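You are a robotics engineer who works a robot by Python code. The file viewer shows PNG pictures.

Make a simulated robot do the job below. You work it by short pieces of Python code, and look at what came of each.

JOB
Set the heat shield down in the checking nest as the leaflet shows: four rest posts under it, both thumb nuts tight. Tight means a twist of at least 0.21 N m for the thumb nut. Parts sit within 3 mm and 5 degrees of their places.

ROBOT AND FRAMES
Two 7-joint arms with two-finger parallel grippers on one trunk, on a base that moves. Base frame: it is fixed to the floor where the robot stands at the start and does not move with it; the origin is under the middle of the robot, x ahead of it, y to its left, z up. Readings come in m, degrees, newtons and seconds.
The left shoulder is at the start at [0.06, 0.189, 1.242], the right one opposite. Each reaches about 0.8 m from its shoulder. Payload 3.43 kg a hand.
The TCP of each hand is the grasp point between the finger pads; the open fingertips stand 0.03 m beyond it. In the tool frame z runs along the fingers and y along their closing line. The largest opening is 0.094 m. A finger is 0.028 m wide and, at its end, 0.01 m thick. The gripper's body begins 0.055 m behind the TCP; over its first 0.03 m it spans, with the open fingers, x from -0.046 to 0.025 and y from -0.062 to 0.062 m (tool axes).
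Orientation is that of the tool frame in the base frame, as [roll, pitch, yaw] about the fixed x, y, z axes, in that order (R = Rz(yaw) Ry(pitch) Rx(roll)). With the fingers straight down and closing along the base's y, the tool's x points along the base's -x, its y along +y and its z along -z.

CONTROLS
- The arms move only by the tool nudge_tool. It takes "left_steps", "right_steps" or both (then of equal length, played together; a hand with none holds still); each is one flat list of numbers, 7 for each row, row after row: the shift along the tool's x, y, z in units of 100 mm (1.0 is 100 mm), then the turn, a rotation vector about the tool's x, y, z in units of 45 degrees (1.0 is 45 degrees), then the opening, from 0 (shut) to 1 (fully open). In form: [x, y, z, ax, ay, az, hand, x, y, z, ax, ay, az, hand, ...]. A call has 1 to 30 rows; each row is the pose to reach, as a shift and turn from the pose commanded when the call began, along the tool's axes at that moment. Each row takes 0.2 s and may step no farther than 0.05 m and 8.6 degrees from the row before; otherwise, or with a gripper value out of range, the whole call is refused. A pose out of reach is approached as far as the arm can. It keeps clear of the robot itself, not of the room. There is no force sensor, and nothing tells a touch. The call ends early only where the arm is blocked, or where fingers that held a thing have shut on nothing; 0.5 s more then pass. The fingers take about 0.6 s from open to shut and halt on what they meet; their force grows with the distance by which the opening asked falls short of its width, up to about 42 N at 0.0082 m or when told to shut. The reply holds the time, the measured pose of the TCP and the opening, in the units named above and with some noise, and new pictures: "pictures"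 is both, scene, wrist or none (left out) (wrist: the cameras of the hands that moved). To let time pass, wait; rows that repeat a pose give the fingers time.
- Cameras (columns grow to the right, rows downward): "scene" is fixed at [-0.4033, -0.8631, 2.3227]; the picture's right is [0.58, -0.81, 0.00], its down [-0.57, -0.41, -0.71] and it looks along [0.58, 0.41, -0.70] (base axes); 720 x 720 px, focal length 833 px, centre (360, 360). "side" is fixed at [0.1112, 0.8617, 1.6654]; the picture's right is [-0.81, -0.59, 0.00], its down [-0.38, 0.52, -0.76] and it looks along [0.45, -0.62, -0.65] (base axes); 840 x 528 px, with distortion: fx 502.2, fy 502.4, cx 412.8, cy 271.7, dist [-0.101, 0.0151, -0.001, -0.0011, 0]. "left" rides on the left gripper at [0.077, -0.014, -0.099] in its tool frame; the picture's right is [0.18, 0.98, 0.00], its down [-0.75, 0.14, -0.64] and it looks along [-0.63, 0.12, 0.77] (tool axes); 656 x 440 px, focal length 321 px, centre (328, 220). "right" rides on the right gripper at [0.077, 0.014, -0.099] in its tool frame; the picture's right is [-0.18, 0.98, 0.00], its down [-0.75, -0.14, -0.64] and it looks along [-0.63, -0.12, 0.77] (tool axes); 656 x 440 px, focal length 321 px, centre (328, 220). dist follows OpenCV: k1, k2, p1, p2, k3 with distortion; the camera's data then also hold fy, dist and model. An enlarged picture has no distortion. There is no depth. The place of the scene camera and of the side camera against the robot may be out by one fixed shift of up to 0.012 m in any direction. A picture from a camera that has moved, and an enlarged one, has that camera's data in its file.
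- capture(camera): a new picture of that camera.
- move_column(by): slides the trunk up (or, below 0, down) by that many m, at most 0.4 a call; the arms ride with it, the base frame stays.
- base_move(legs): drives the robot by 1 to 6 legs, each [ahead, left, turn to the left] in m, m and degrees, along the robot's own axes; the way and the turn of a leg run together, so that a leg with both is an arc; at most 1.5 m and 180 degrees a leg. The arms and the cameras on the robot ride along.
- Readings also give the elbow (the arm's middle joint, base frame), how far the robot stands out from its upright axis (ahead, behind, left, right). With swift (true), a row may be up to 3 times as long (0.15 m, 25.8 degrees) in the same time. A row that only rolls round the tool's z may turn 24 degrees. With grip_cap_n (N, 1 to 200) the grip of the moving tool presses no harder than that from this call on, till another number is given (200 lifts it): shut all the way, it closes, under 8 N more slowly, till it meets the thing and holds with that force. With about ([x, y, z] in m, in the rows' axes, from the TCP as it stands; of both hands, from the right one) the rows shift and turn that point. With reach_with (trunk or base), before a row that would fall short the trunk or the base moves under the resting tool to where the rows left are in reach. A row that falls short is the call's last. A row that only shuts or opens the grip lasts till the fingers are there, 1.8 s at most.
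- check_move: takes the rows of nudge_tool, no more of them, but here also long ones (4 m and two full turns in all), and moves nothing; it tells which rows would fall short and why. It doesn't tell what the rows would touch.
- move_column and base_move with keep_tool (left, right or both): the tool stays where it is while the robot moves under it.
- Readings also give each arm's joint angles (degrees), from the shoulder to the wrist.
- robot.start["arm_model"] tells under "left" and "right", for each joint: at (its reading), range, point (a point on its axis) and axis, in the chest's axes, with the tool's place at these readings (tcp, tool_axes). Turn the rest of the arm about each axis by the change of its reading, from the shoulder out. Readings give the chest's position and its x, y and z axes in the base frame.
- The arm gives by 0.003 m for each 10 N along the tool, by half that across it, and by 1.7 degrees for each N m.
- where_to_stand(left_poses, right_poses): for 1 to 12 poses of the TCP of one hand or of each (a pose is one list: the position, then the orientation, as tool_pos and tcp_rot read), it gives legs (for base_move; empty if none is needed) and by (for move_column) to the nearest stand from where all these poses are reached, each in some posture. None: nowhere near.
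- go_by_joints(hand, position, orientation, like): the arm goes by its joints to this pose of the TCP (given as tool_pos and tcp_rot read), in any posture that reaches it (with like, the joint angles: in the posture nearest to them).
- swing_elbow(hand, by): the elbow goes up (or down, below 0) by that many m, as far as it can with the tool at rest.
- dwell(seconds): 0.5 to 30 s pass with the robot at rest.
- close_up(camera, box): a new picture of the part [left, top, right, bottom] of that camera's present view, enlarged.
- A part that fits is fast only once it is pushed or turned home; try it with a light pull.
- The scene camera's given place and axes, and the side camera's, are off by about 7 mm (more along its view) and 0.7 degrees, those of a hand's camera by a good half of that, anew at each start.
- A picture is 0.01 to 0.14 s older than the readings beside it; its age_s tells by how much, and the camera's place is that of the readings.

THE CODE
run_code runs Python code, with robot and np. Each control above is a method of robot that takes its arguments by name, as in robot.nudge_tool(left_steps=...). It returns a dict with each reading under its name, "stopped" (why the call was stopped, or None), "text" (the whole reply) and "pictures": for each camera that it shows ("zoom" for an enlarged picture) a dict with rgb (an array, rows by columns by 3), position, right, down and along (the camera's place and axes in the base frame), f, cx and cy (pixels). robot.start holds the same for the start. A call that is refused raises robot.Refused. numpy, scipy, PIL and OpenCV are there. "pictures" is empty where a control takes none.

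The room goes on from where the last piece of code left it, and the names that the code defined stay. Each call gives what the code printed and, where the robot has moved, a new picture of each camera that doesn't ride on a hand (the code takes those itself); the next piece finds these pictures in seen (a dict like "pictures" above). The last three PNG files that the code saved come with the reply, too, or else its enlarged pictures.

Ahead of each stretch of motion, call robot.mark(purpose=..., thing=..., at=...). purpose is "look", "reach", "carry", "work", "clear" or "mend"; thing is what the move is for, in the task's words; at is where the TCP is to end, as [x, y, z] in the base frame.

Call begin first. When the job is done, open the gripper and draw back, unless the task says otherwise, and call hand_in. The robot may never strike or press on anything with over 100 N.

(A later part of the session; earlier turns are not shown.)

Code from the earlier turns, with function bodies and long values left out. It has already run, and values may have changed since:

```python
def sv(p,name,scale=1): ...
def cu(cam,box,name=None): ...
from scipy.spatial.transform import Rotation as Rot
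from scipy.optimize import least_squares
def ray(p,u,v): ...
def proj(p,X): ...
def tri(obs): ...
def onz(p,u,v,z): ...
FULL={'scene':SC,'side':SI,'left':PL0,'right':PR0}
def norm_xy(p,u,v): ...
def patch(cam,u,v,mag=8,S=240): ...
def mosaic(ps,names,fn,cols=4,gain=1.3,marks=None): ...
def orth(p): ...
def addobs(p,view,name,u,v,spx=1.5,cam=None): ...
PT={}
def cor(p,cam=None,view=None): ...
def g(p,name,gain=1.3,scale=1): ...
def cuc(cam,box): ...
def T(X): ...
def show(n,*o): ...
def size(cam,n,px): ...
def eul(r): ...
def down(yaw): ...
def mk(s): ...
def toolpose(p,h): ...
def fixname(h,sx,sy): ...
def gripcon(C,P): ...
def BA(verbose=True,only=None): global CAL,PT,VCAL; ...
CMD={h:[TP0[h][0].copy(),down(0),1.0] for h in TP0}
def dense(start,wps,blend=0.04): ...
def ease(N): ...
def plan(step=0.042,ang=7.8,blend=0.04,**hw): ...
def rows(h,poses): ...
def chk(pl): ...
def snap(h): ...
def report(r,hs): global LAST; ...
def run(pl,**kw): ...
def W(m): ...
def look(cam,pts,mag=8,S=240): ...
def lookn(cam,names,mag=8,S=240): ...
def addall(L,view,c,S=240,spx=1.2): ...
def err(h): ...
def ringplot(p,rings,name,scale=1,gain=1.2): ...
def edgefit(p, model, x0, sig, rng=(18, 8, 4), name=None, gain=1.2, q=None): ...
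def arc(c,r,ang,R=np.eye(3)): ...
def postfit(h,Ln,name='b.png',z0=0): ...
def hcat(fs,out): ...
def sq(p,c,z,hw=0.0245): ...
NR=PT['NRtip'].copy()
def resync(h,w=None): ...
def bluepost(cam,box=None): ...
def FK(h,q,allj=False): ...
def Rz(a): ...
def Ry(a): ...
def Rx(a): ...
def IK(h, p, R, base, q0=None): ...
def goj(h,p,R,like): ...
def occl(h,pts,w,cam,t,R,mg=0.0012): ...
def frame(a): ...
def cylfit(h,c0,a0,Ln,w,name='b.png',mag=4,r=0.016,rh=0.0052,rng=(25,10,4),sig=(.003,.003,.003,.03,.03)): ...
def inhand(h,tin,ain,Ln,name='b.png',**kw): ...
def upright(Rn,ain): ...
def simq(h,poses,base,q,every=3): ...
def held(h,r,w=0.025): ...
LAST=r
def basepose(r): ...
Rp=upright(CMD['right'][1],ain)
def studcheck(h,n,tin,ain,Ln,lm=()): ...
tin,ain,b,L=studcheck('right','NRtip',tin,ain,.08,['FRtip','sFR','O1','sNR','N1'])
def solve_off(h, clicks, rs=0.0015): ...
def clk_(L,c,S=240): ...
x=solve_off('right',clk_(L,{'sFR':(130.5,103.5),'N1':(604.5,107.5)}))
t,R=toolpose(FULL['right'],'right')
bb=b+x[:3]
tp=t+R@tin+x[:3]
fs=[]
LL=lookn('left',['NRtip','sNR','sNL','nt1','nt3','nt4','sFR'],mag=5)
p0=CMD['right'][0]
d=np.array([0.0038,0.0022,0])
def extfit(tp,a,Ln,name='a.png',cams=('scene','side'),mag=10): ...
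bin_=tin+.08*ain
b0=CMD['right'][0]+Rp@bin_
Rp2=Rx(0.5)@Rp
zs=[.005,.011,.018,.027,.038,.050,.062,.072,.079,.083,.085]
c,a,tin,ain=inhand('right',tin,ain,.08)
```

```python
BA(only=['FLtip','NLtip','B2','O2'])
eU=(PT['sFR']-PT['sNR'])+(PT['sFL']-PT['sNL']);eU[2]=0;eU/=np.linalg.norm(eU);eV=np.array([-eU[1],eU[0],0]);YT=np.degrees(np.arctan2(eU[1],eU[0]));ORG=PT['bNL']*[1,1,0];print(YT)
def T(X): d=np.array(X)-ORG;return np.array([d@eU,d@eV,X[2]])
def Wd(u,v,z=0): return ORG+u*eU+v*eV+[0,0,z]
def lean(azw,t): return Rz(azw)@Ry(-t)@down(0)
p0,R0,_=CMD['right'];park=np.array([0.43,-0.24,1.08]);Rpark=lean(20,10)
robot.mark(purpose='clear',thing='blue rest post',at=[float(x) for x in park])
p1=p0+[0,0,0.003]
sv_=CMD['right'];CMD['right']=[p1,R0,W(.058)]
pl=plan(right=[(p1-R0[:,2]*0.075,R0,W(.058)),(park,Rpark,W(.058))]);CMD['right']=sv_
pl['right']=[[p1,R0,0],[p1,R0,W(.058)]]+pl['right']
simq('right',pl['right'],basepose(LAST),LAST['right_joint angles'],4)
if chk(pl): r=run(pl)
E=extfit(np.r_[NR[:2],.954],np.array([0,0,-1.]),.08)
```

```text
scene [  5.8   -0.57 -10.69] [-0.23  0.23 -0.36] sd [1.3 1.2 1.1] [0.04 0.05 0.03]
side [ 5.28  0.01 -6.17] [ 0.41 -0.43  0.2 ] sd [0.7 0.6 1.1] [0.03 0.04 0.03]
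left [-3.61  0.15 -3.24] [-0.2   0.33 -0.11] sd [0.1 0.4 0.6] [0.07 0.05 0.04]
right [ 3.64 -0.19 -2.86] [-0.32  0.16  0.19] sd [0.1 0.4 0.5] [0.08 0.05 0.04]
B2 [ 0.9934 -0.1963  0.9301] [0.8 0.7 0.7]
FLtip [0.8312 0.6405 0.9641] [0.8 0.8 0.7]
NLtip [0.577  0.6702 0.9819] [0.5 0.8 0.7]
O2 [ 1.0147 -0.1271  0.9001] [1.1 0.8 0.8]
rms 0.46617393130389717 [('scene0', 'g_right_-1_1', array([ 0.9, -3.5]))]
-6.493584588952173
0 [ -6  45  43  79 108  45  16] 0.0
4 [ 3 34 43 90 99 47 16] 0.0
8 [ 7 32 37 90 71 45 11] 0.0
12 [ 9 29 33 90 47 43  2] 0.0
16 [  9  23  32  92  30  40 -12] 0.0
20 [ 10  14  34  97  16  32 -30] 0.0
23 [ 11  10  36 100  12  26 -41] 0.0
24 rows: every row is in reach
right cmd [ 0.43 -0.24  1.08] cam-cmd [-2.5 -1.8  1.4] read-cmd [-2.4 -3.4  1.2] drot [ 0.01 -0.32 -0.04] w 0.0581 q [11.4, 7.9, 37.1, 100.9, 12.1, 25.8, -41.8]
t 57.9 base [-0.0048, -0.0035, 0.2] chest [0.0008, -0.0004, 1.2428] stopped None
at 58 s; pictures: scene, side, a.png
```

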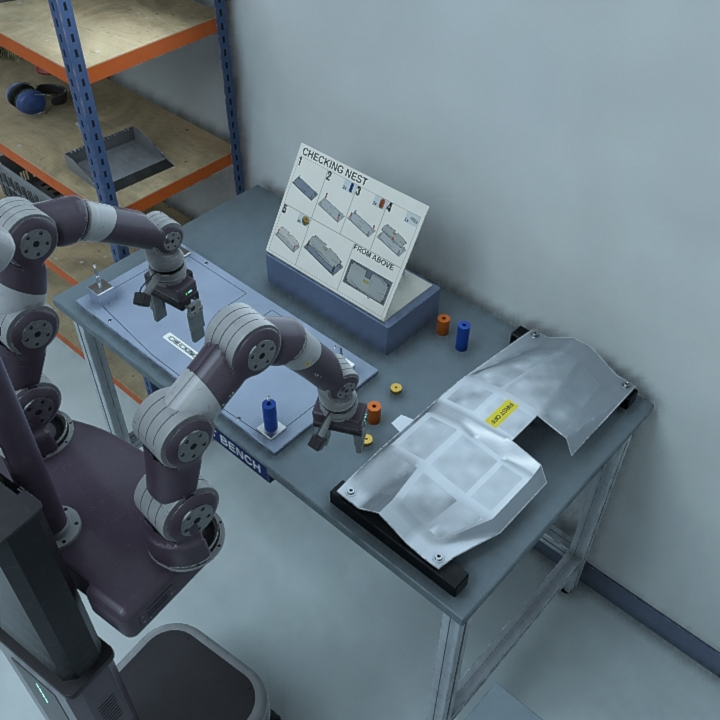

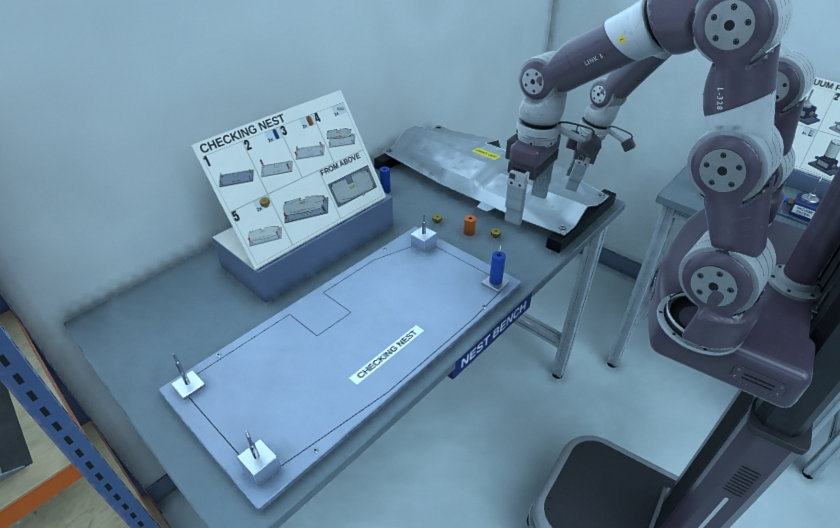

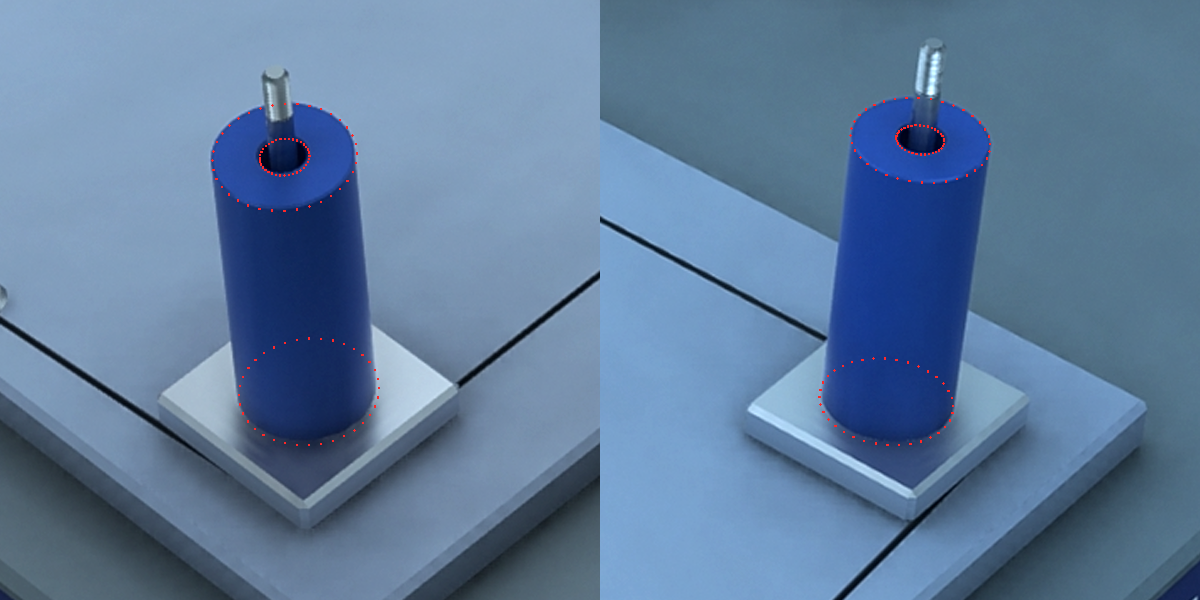

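```python
def stand(u,v,hd=0,z=None):
    p=Wd(u,v);return (p[0],p[1],YT+hd,z if z else basepose(LAST)[3])
def leg(b0,b1):
    d=Rz(b0[2]).T@np.array([b1[0]-b0[0],b1[1]-b0[1],0]);t=np.radians(b1[2]-b0[2])
    if abs(t)>1e-4: d=np.linalg.solve([[np.sin(t)/t,-(1-np.cos(t))/t],[(1-np.cos(t))/t,np.sin(t)/t]],d[:2])
    return [float(d[0]),float(d[1]),float(np.degrees(t))]
def drive(*bs,**kw):
    global LAST
    b=[basepose(LAST)]+list(bs);lg=[leg(a,c) for a,c in zip(b[:-1],b[1:])]
    r=robot.base_move(legs=lg,**kw);LAST=r;bp=basepose(r)
    print('legs',np.round(lg,3),'now u,v',T(np.r_[bp[:2],bp[3]]),'hd',round(bp[2]-YT,2),'stopped',r['stopped'],'w',r['left_width'],r['right_width'],'t',r['clock'])
    for h in CMD: resync(h)
    return r
SA=stand(-0.025,0.165);B2=PT['B2'].copy();O2=PT['O2'].copy()
RB=lean(YT-24,12);RO=lean(YT+22,12)
def gripat(top,R,dep=0.018): return top+[0,0,-dep]-R[:,2]*0.015
for dz in(0,.05,.12):
    print(IK('left',gripat(B2,RB)+[-dz*.3,0,dz],RB,SA,[24,70,10,40,0,40,0]),IK('right',gripat(O2,RO)+[-dz*.3,0,dz],RO,SA,[-24,70,10,40,0,40,0]))
robot.mark(purpose='reach',thing='blue rest post',at=[float(x) for x in gripat(B2,RB)])
r=drive(SA)
```

```text
(array([-24.2836,  63.9242,  19.6153,  52.2381,  -0.1526,  32.3014,   0.3977]), 0.0001613951113008621) (array([-22.434 ,  70.7329,  17.8378,  46.7688,  -0.0372,  32.6886,   0.4702]), 9.565298505286817e-05)
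(array([-25.1567,  53.7842,  21.0649,  60.5559,  -0.4852,  32.6774,   1.5314]), 0.0002127486935317261) (array([-22.8901,  58.925 ,  20.9152,  56.609 ,  -0.2191,  31.5796,   1.0717]), 0.00017372310271499984)
(array([-26.4555,  42.2506,  20.4043,  69.558 ,  -0.9047,  35.8808,   3.1269]), 0.00025273493484744166) (array([-23.5736,  45.7601,  21.587 ,  67.5152,  -0.4684,  33.1694,   1.9457]), 0.00022834430969734753)
legs [[ 0.433 -0.066 -6.654]] now u,v [-0.0219  0.1644  1.2407] hd -0.01 stopped None w 0.0941 0.0581 t 61.1
at 61 s; pictures: scene, side
```

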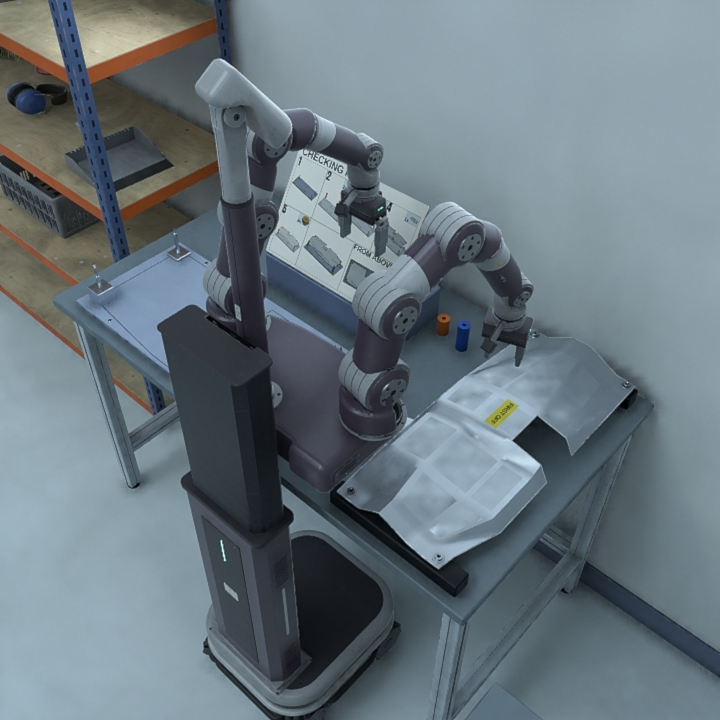

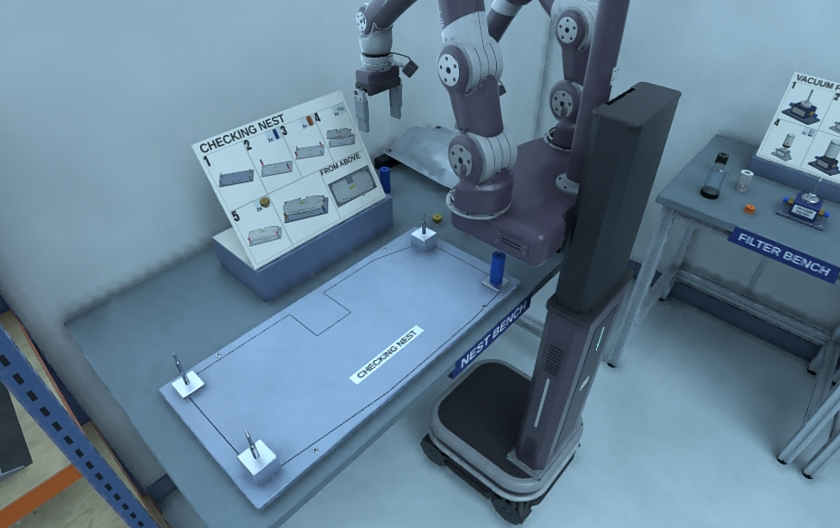

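```python
gB=gripat(B2,RB,0.027)
pl=plan(left=[(Wd(0.44,0.165,1.13),lean(YT-15,8),W(.06)),(gB+[0,0,0.095]-0.006*eU,RB,W(.054)),(gB+[0,0,0.06],RB,W(.054))])
if chk(pl): r=run(pl)
c,a,_,_=cylfit('left',B2,np.array([0,0,-1.]),.08,LAST['left_width'],sig=(.004,.004,.002,.003,.003),rng=(35,12,4));print((c-B2)*1000)
sv(FULL['left'],'a.png',1.5);sv(snap('right'),'c.png',1.5)
```

```text
11 rows: every row is in reach
left cmd [ 0.9908 -0.1947  0.9778] cam-cmd [-2.1  1.6  0. ] read-cmd [-2.5  0.3  0.7] drot [0.1 0.1 0. ] w 0.0531 q [-24.4, 66.6, -6.1, 76.0, -0.2, 31.5, 0.4]
t 64.7 base [0.4268, -0.0905, -6.5] chest [0.4319, -0.0914, 1.2408] stopped None
top [ 0.9958 -0.1965  0.9289] axis [ 0.0009 -0.0004 -1.    ] in tool top [ 2.37  0.65 49.57] bot [ 18.74   0.6  127.87] axis [ 0.2047 -0.0006  0.9788] res 0.38
[ 2.3429 -0.2312 -1.2812]
at 65 s; pictures: scene, side, b.png, a.png, c.png
```

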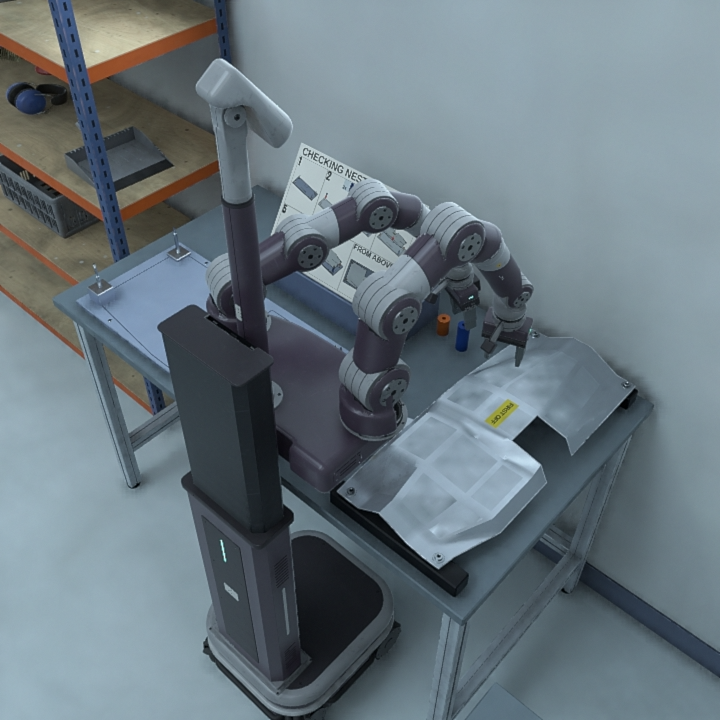

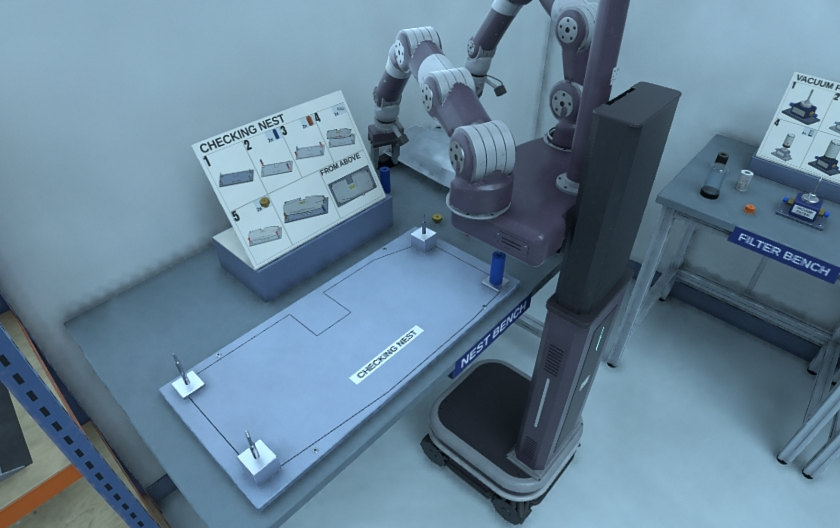

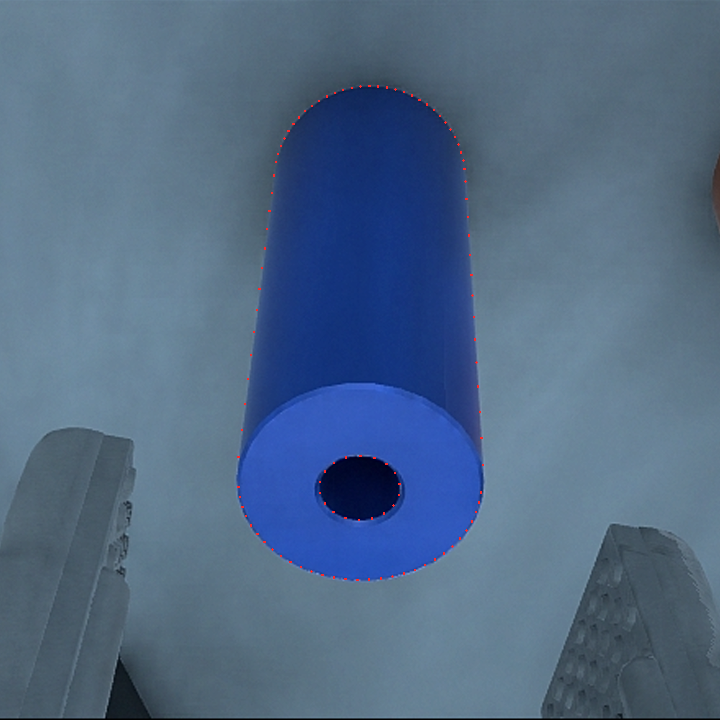

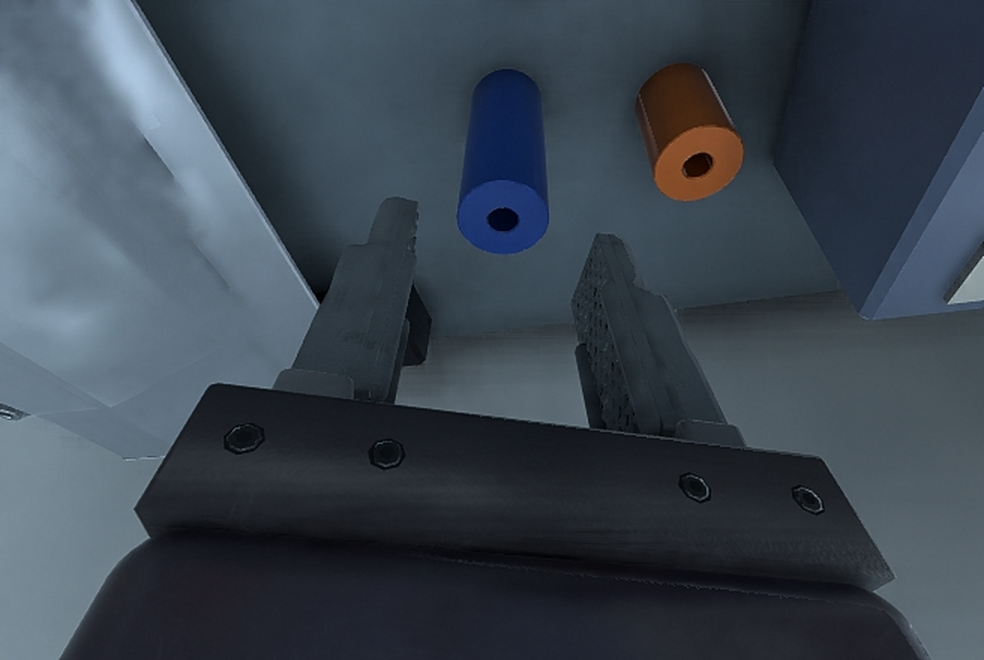

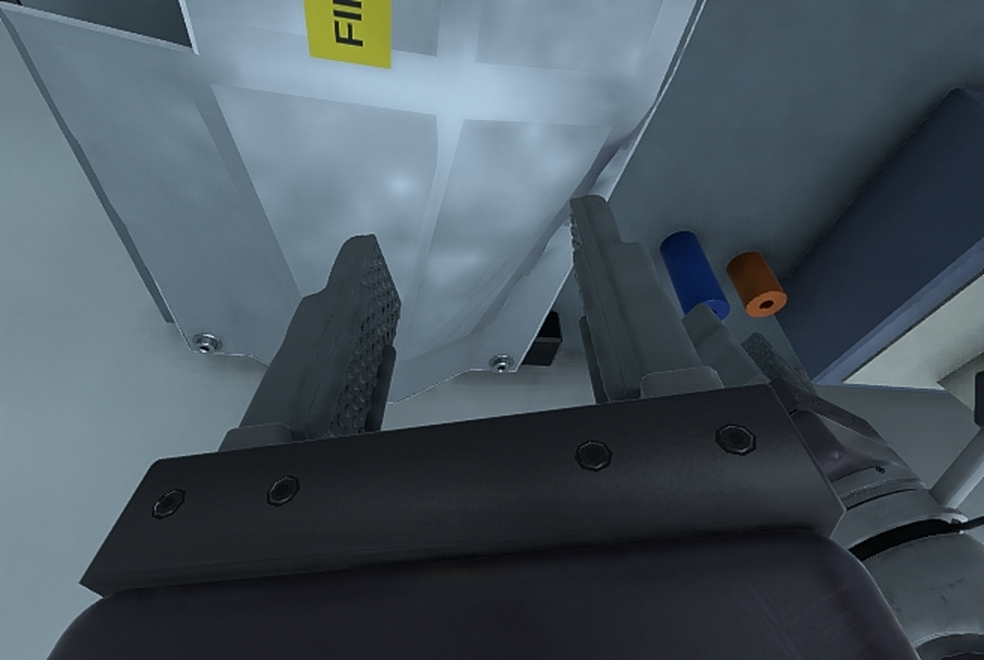

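```python
g_=gripat(c,RB,0.027)-err('left');p0=CMD['left'][0]
pl=plan(step=0.025,left=[(g_+[0,0,0.04],RB,W(.05)),(g_,RB,W(.048))]);pl['left'].append([g_,RB,0.0])
r=run(pl,grip_cap_n=200)
c,a,tL,aL=cylfit('left',c,np.array([0,0,-1.]),.08,LAST['left_width'],name='a.png',sig=(.002,.002,.001,.01,.01))
robot.mark(purpose='carry',thing='blue rest post',at=[float(PT['FLtip'][0]),float(PT['FLtip'][1]),0.942])
r=run(plan(step=0.008,left=[(g_+[0,0,0.025],RB,0)]))
c,a,tL2,aL2=inhand('left',tL,aL,.08,sig=(.002,.002,.001,.01,.01))
```

```text
left cmd [ 0.9952 -0.1965  0.9165] cam-cmd [-2.5  1.3  0.2] read-cmd [-1.9  0.6 -0.2] drot [-0.01  0.01 -0.12] w 0.0333 q [-24.2, 75.4, -4.7, 68.8, -0.1, 28.4, 0.2]
t 66.5 base [0.4268, -0.0905, -6.5] chest [0.432, -0.0914, 1.2408] stopped None
top [ 0.9958 -0.197   0.9297] axis [-0.0005 -0.0044 -1.    ] in tool top [ -6.21   0.03 -11.98] bot [10.28 -0.28 66.3 ] axis [ 0.2061 -0.0038  0.9785] res 0.28
left cmd [ 0.9952 -0.1965  0.9415] cam-cmd [-3.6  0.9  0.6] read-cmd [-3.1  1.3  1.6] drot [-0.    0.08  0.  ] w 0.0333 q [-24.3, 71.6, -4.7, 71.5, 0.0, 29.7, 0.2]
t 68.2 base [0.4268, -0.0905, -6.5] chest [0.4321, -0.0915, 1.2408] stopped None
top [ 0.9948 -0.1974  0.955 ] axis [-0.0009 -0.0051 -1.    ] in tool top [ -6.24   0.07 -11.95] bot [10.16 -0.25 66.35] axis [ 0.205  -0.0041  0.9787] res 0.3
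at 68 s; pictures: scene, side, a.png, b.png
```

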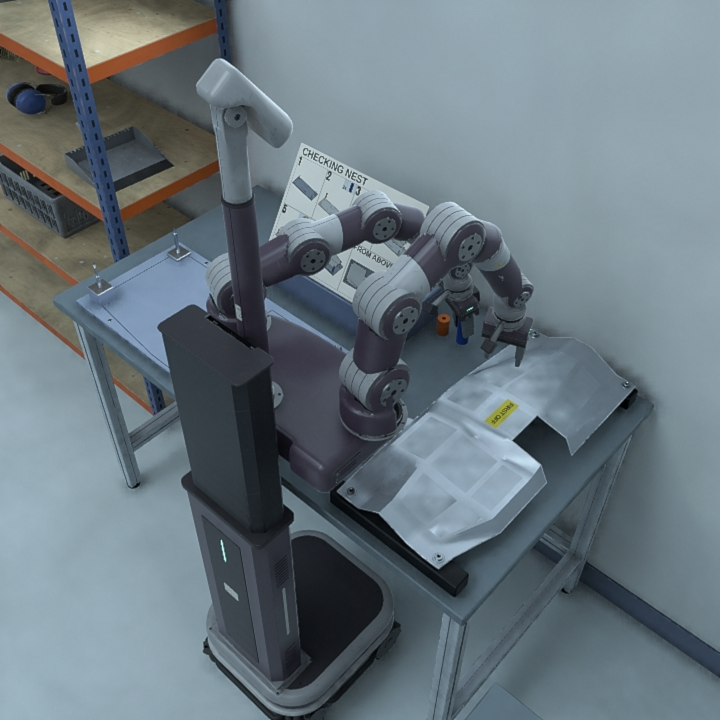

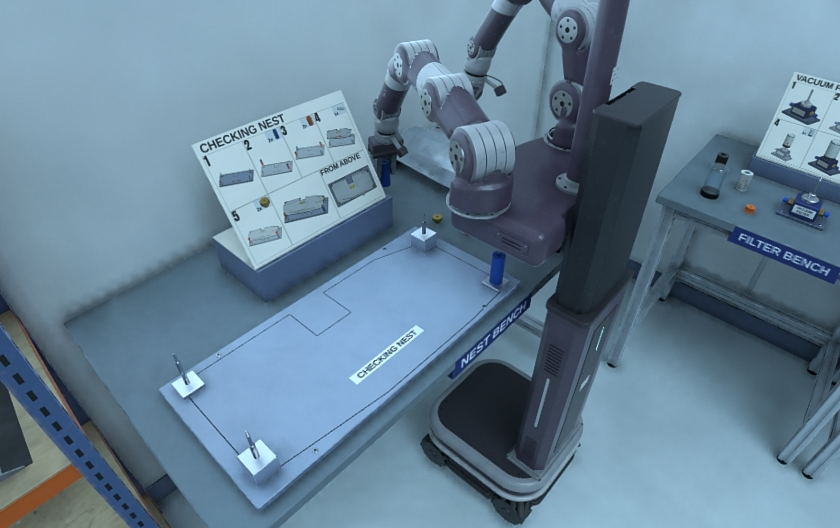

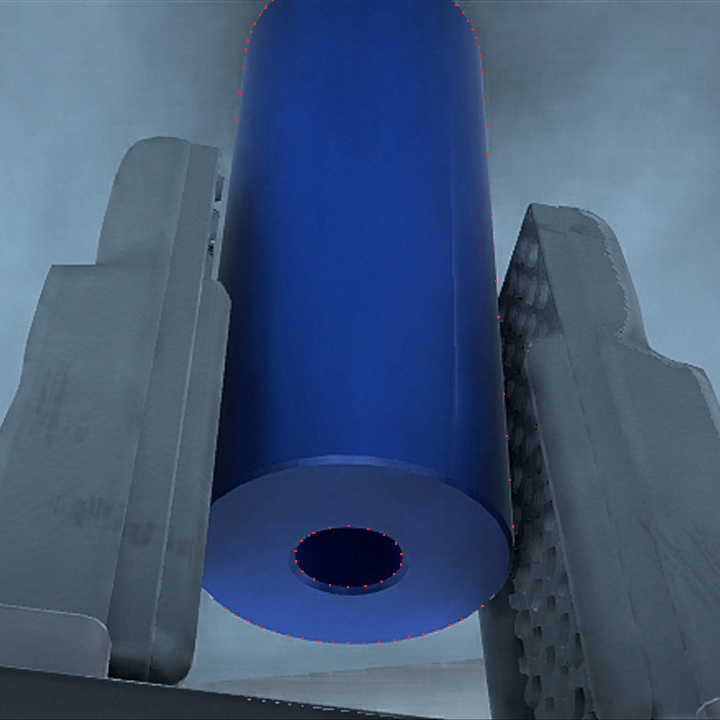

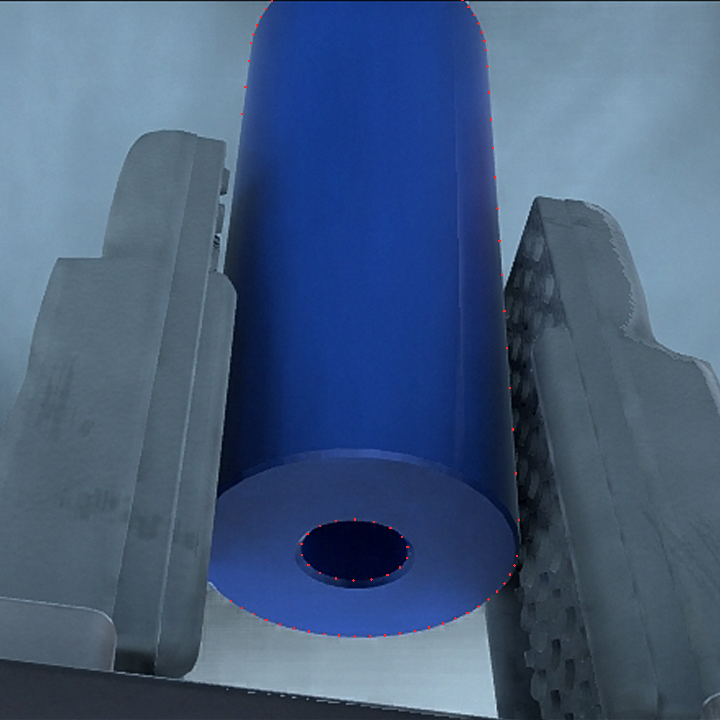

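```python
tL,aL=tL2,aL2
def gripat(top,R,dep=0.012,zc=0.012): return top+[0,0,-dep]-R[:,2]*zc
gO=gripat(O2,RO,0.008,0.010);RFL=lean(YT+45,12)
robot.mark(purpose='reach',thing='orange rest post',at=[float(x) for x in gO])
pl=plan(step=0.032,blend=0.06,left=[(Wd(0.47,0.145,1.06),RB,0),(Wd(0.33,0.27,1.10),lean(YT-15,12),0),(Wd(0.33,0.62,1.10),RFL,0)],
        right=[(gO+[0,0,0.12]-0.02*eU-0.03*eV,RO,W(.05)),(gO+[0,0,0.05],RO,W(.05))])
if chk(pl): r=run(pl)
c,a,tL,aL=inhand('left',tL,aL,.08,'c.png',sig=(.002,.002,.001,.05,.05))
c,a,_,_=cylfit('right',O2,np.array([0,0,-1.]),.05,LAST['right_width'],sig=(.004,.004,.002,.003,.003),rng=(35,12,4));print((c-O2)*1000)
sv(FULL['right'],'a.png',1.5)
```

```text
24 rows: every row is in reach
left cmd [0.8318 0.322  1.1   ] cam-cmd [-2.2  1.7 -0.1] read-cmd [-2.9  1.2  0.3] drot [ 0.11 -0.19 -0.08] w 0.0333 q [42.2, 24.3, 3.7, 118.3, -1.3, 21.4, 3.9]
right cmd [ 1.0127 -0.1277  0.9519] cam-cmd [-1.4 -0.  -0.6] read-cmd [ 1.1 -0.4 -1.6] drot [0.02 0.17 0.03] w 0.0492 q [-22.5, 60.2, 20.0, 52.6, -0.1, 35.3, 0.6]
t 74.2 base [0.4268, -0.0905, -6.5] chest [0.4325, -0.0874, 1.2388] stopped None
top [0.8322 0.3259 1.113 ] axis [ 0.0105  0.001  -0.9999] in tool top [ -6.1    0.06 -12.03] bot [10.14 -0.35 66.3 ] axis [ 0.203  -0.0052  0.9792] res 0.42
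top [ 1.0156 -0.1284  0.9002] axis [ 0.0036  0.0005 -1.    ] in tool top [ 6.57 -1.93 50.86] bot [16.66 -2.01 99.83] axis [ 0.2017 -0.0017  0.9794] res 0.38
[ 0.9776 -1.2792  0.0627]
at 74 s; pictures: scene, side, c.png, b.png, a.png
```

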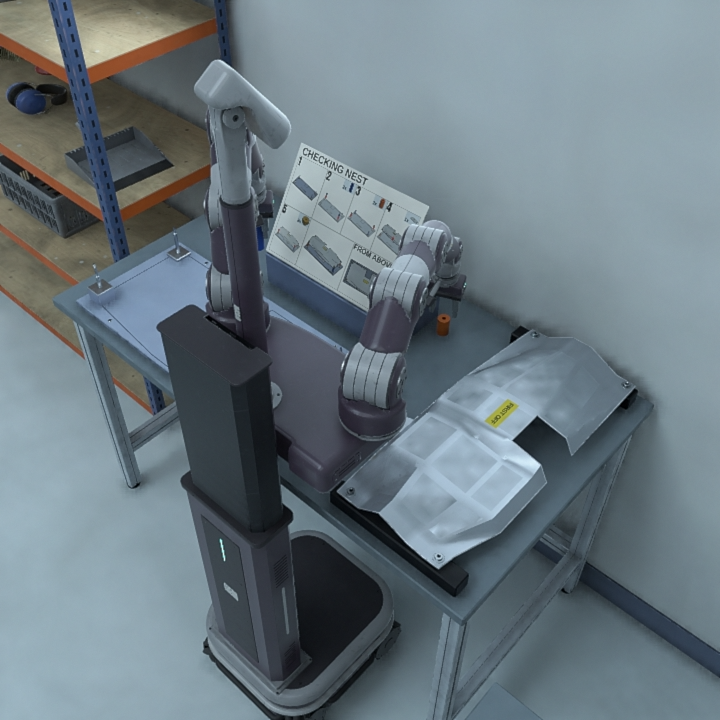

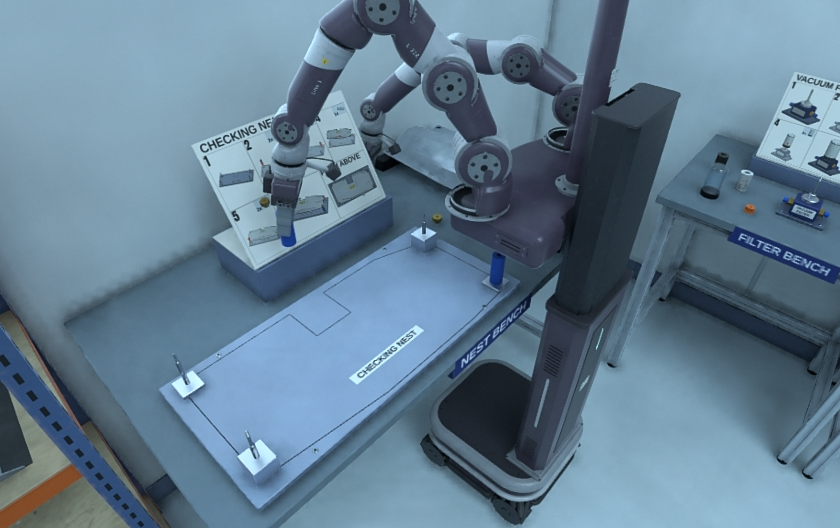

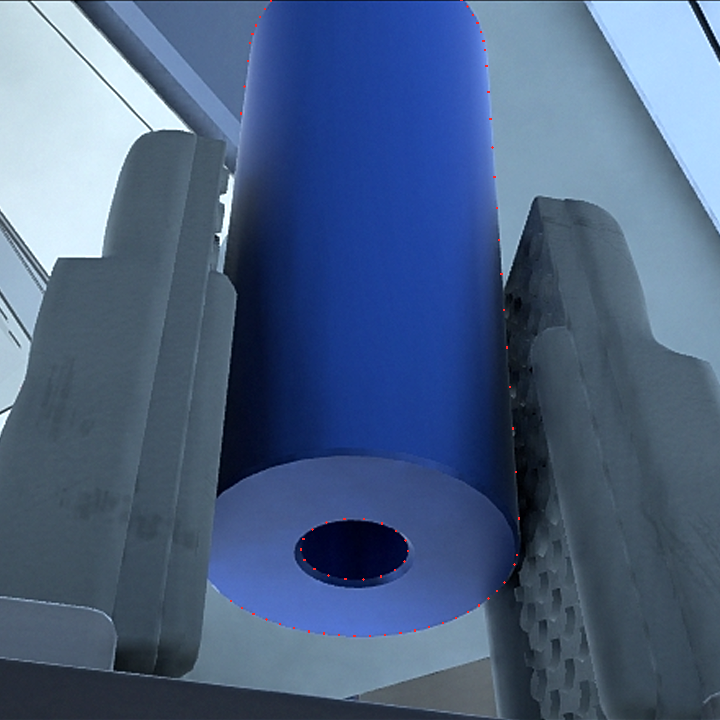

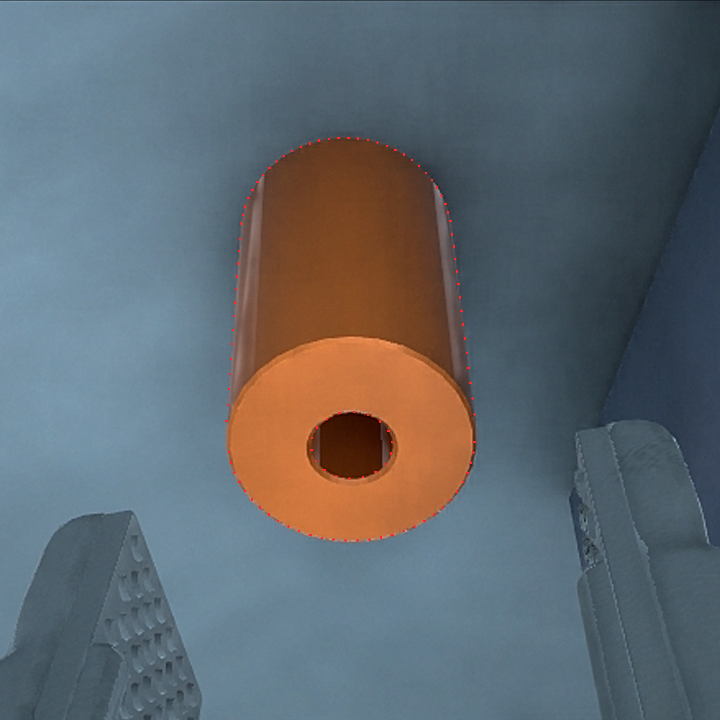

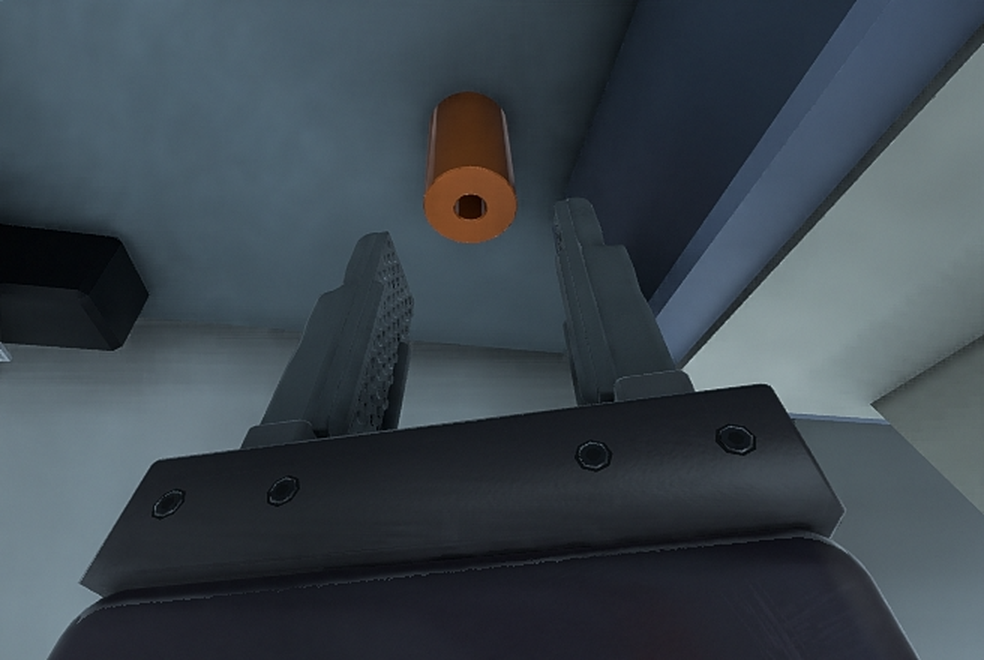

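```python
g_=c-RO@[-0.0008,0,0.002]-err('right')
pl=plan(step=0.022,right=[(g_+[0,0,0.036],RO,W(.048)),(g_,RO,W(.048))]);pl['right'].append([g_,RO,0.0])
r=run(pl,grip_cap_n=200)
c,a,tR,aR=cylfit('right',c,np.array([0,0,-1.]),.05,LAST['right_width'],name='a.png',sig=(.002,.002,.001,.01,.01))
robot.mark(purpose='carry',thing='orange rest post',at=[float(PT['FRtip'][0]),float(PT['FRtip'][1]),0.956])
r=run(plan(step=0.008,right=[(g_+[0,0,0.02],RO,0)]))
c,a,tR2,aR2=inhand('right',tR,aR,.05,sig=(.002,.002,.001,.01,.01))
```

```text
right cmd [ 1.0159 -0.1287  0.9025] cam-cmd [-0.5  1.6 -0.8] read-cmd [-1.3 -0.1 -3.1] drot [ 0.13  0.01 -0.02] w 0.031 q [-22.3, 68.8, 18.9, 47.0, 0.0, 33.2, 0.2]
t 76.2 base [0.4268, -0.0905, -6.5] chest [0.4327, -0.0872, 1.2388] stopped None
top [ 1.0179 -0.1263  0.9008] axis [ 0.0045  0.0001 -1.    ] in tool top [-2.32  0.1   1.51] bot [ 7.88 -0.07 50.46] axis [ 0.204  -0.0034  0.979 ] res 0.26
right cmd [ 1.0159 -0.1287  0.9225] cam-cmd [-0.4  0.8  0.8] read-cmd [-0.4  0.6 -1.2] drot [0.02 0.06 0.  ] w 0.031 q [-22.3, 65.3, 19.3, 49.2, 0.0, 34.1, 0.3]
t 77.5 base [0.4268, -0.0905, -6.5] chest [0.4327, -0.0872, 1.2388] stopped None
top [ 1.018  -0.1271  0.9223] axis [ 0.0029 -0.0024 -1.    ] in tool top [-2.39  0.06  1.6 ] bot [ 7.86 -0.12 50.54] axis [ 0.2049 -0.0037  0.9788] res 0.28
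at 78 s; pictures: scene, side, a.png, b.png
```

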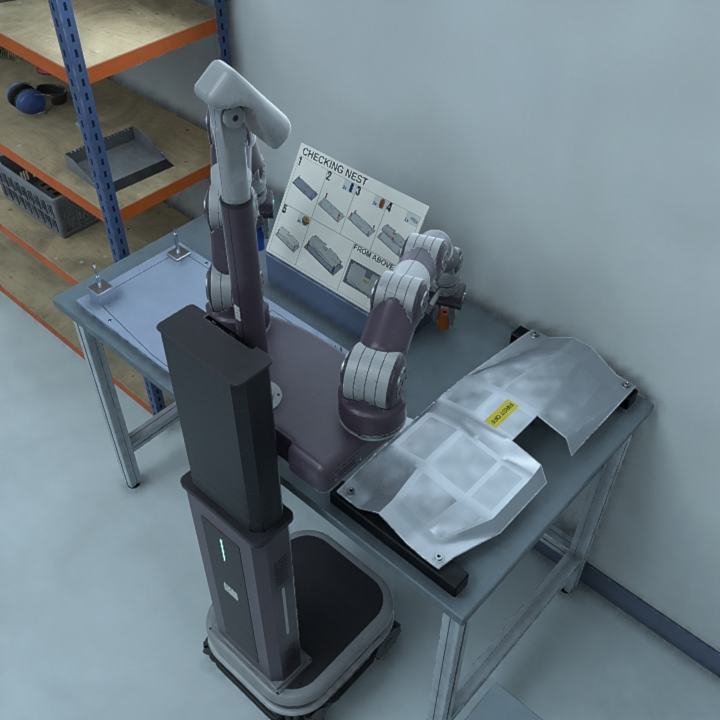

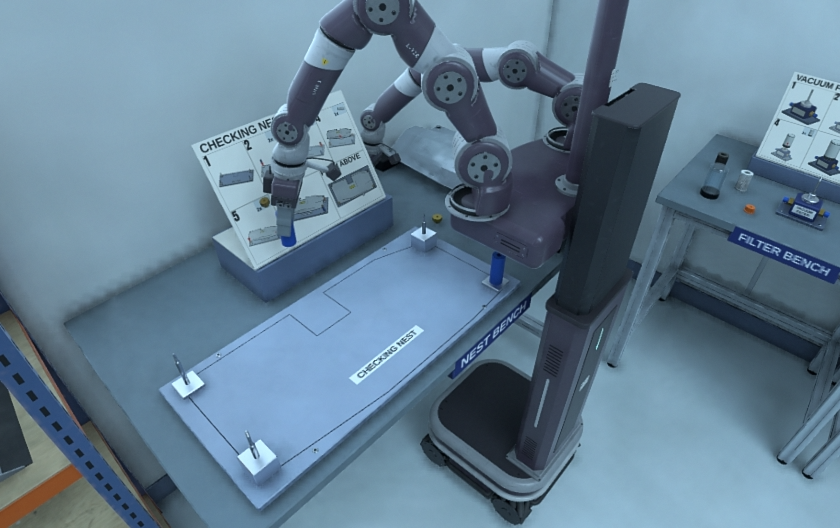

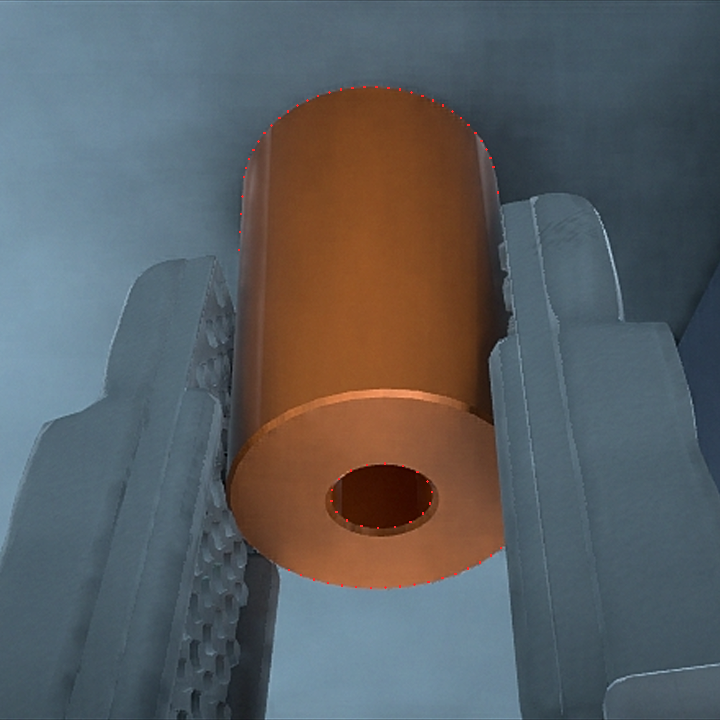

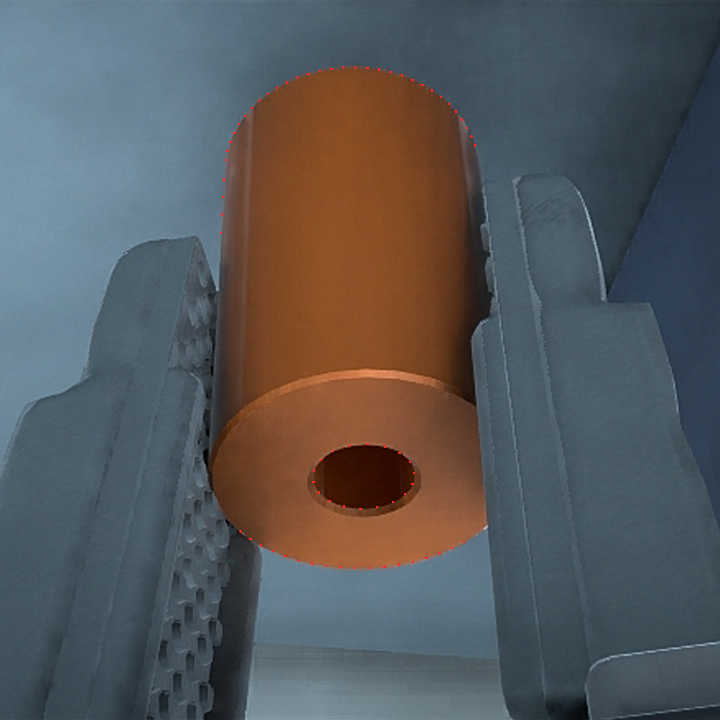

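```python
tR,aR=tR2,aR2
SB=stand(-0.125,0.385);FL=PT['FLtip'].copy();FR=PT['FRtip'].copy();NL=PT['NLtip'].copy();O1=PT['O1'].copy();RFR=lean(YT+14,12)
print(IK('left',np.r_[FL[:2],.942],RFL,SB),IK('left',O1,lean(YT-58,10),SB),IK('left',O1+[0,0,.12],lean(YT-58,10),SB),IK('left',np.r_[NL[:2],.956],lean(YT+70,10),SB),IK('right',np.r_[FR[:2],.956],RFR,SB,[0,30,20,110,0,10,0]),sep='\n')
pl=plan(step=0.032,blend=0.06,right=[(Wd(0.52,0.16,1.04),RO,0),(Wd(0.36,0.05,1.07),RFR,0)])
if chk(pl):
    r=run(pl);held('right',r);held('left',r)
    robot.mark(purpose='carry',thing='blue rest post',at=[float(FL[0]),float(FL[1]),0.942])
    r=drive(SB);held('right',r);held('left',r)
    c,a,tL,aL=inhand('left',tL,aL,.08,'c.png',sig=(.002,.002,.001,.05,.05),mag=3.5)
    c,a,tR,aR=inhand('right',tR,aR,.05,sig=(.002,.002,.001,.01,.01))
```

```text
(array([45.3053, 66.3203, -8.2901, 91.3215, -0.0361, 18.6575, -0.2843]), 0.00023558180486770846)
(array([-58.1298,  76.5268,  -9.6501,  79.241 ,  -0.0027,  23.9617,   0.1302]), 0.0002153833071209486)
(array([-58.1241,  61.4007, -12.4077,  87.3537,  -0.0002,  33.7327,   0.1223]), 0.00017577823741151267)
(array([ 74.7107,  54.4268,  -9.8182, 126.6073, -31.5349,  -1.4271,  26.8716]), 0.007994747350201274)
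(array([-12.4704,  31.1603,  28.932 , 116.5585,  -2.5306,  -8.6156,   1.017 ]), 0.00013064660984304718)
13 rows: every row is in reach
right cmd [ 0.7972 -0.2477  1.07  ] cam-cmd [-0.1  1.7 -0.1] read-cmd [-0.3  0.7 -1.7] drot [-0.17 -0.03  0.19] w 0.031 q [-12.5, 1.0, 40.2, 111.8, 1.1, 15.0, -2.9]
t 80.5 base [0.4268, -0.0905, -6.5] chest [0.4317, -0.0889, 1.2388] stopped None
legs [[-0.102  0.219  0.006]] now u,v [-0.126   0.3848  1.2386] hd -0.01 stopped None w 0.0333 0.031 t 83.0
top [0.7564 0.5548 1.1132] axis [ 0.0082  0.0001 -1.    ] in tool top [ -6.23   0.05 -11.87] bot [10.2  -0.28 66.42] axis [ 0.2054 -0.0042  0.9787] res 0.26
top [ 0.722  -0.017   1.0696] axis [ 0.0032 -0.0035 -1.    ] in tool top [-2.29  0.09  1.48] bot [ 7.95 -0.06 50.42] axis [ 0.2048 -0.0029  0.9788] res 0.23
at 83 s; pictures: scene, side, c.png, b.png
```

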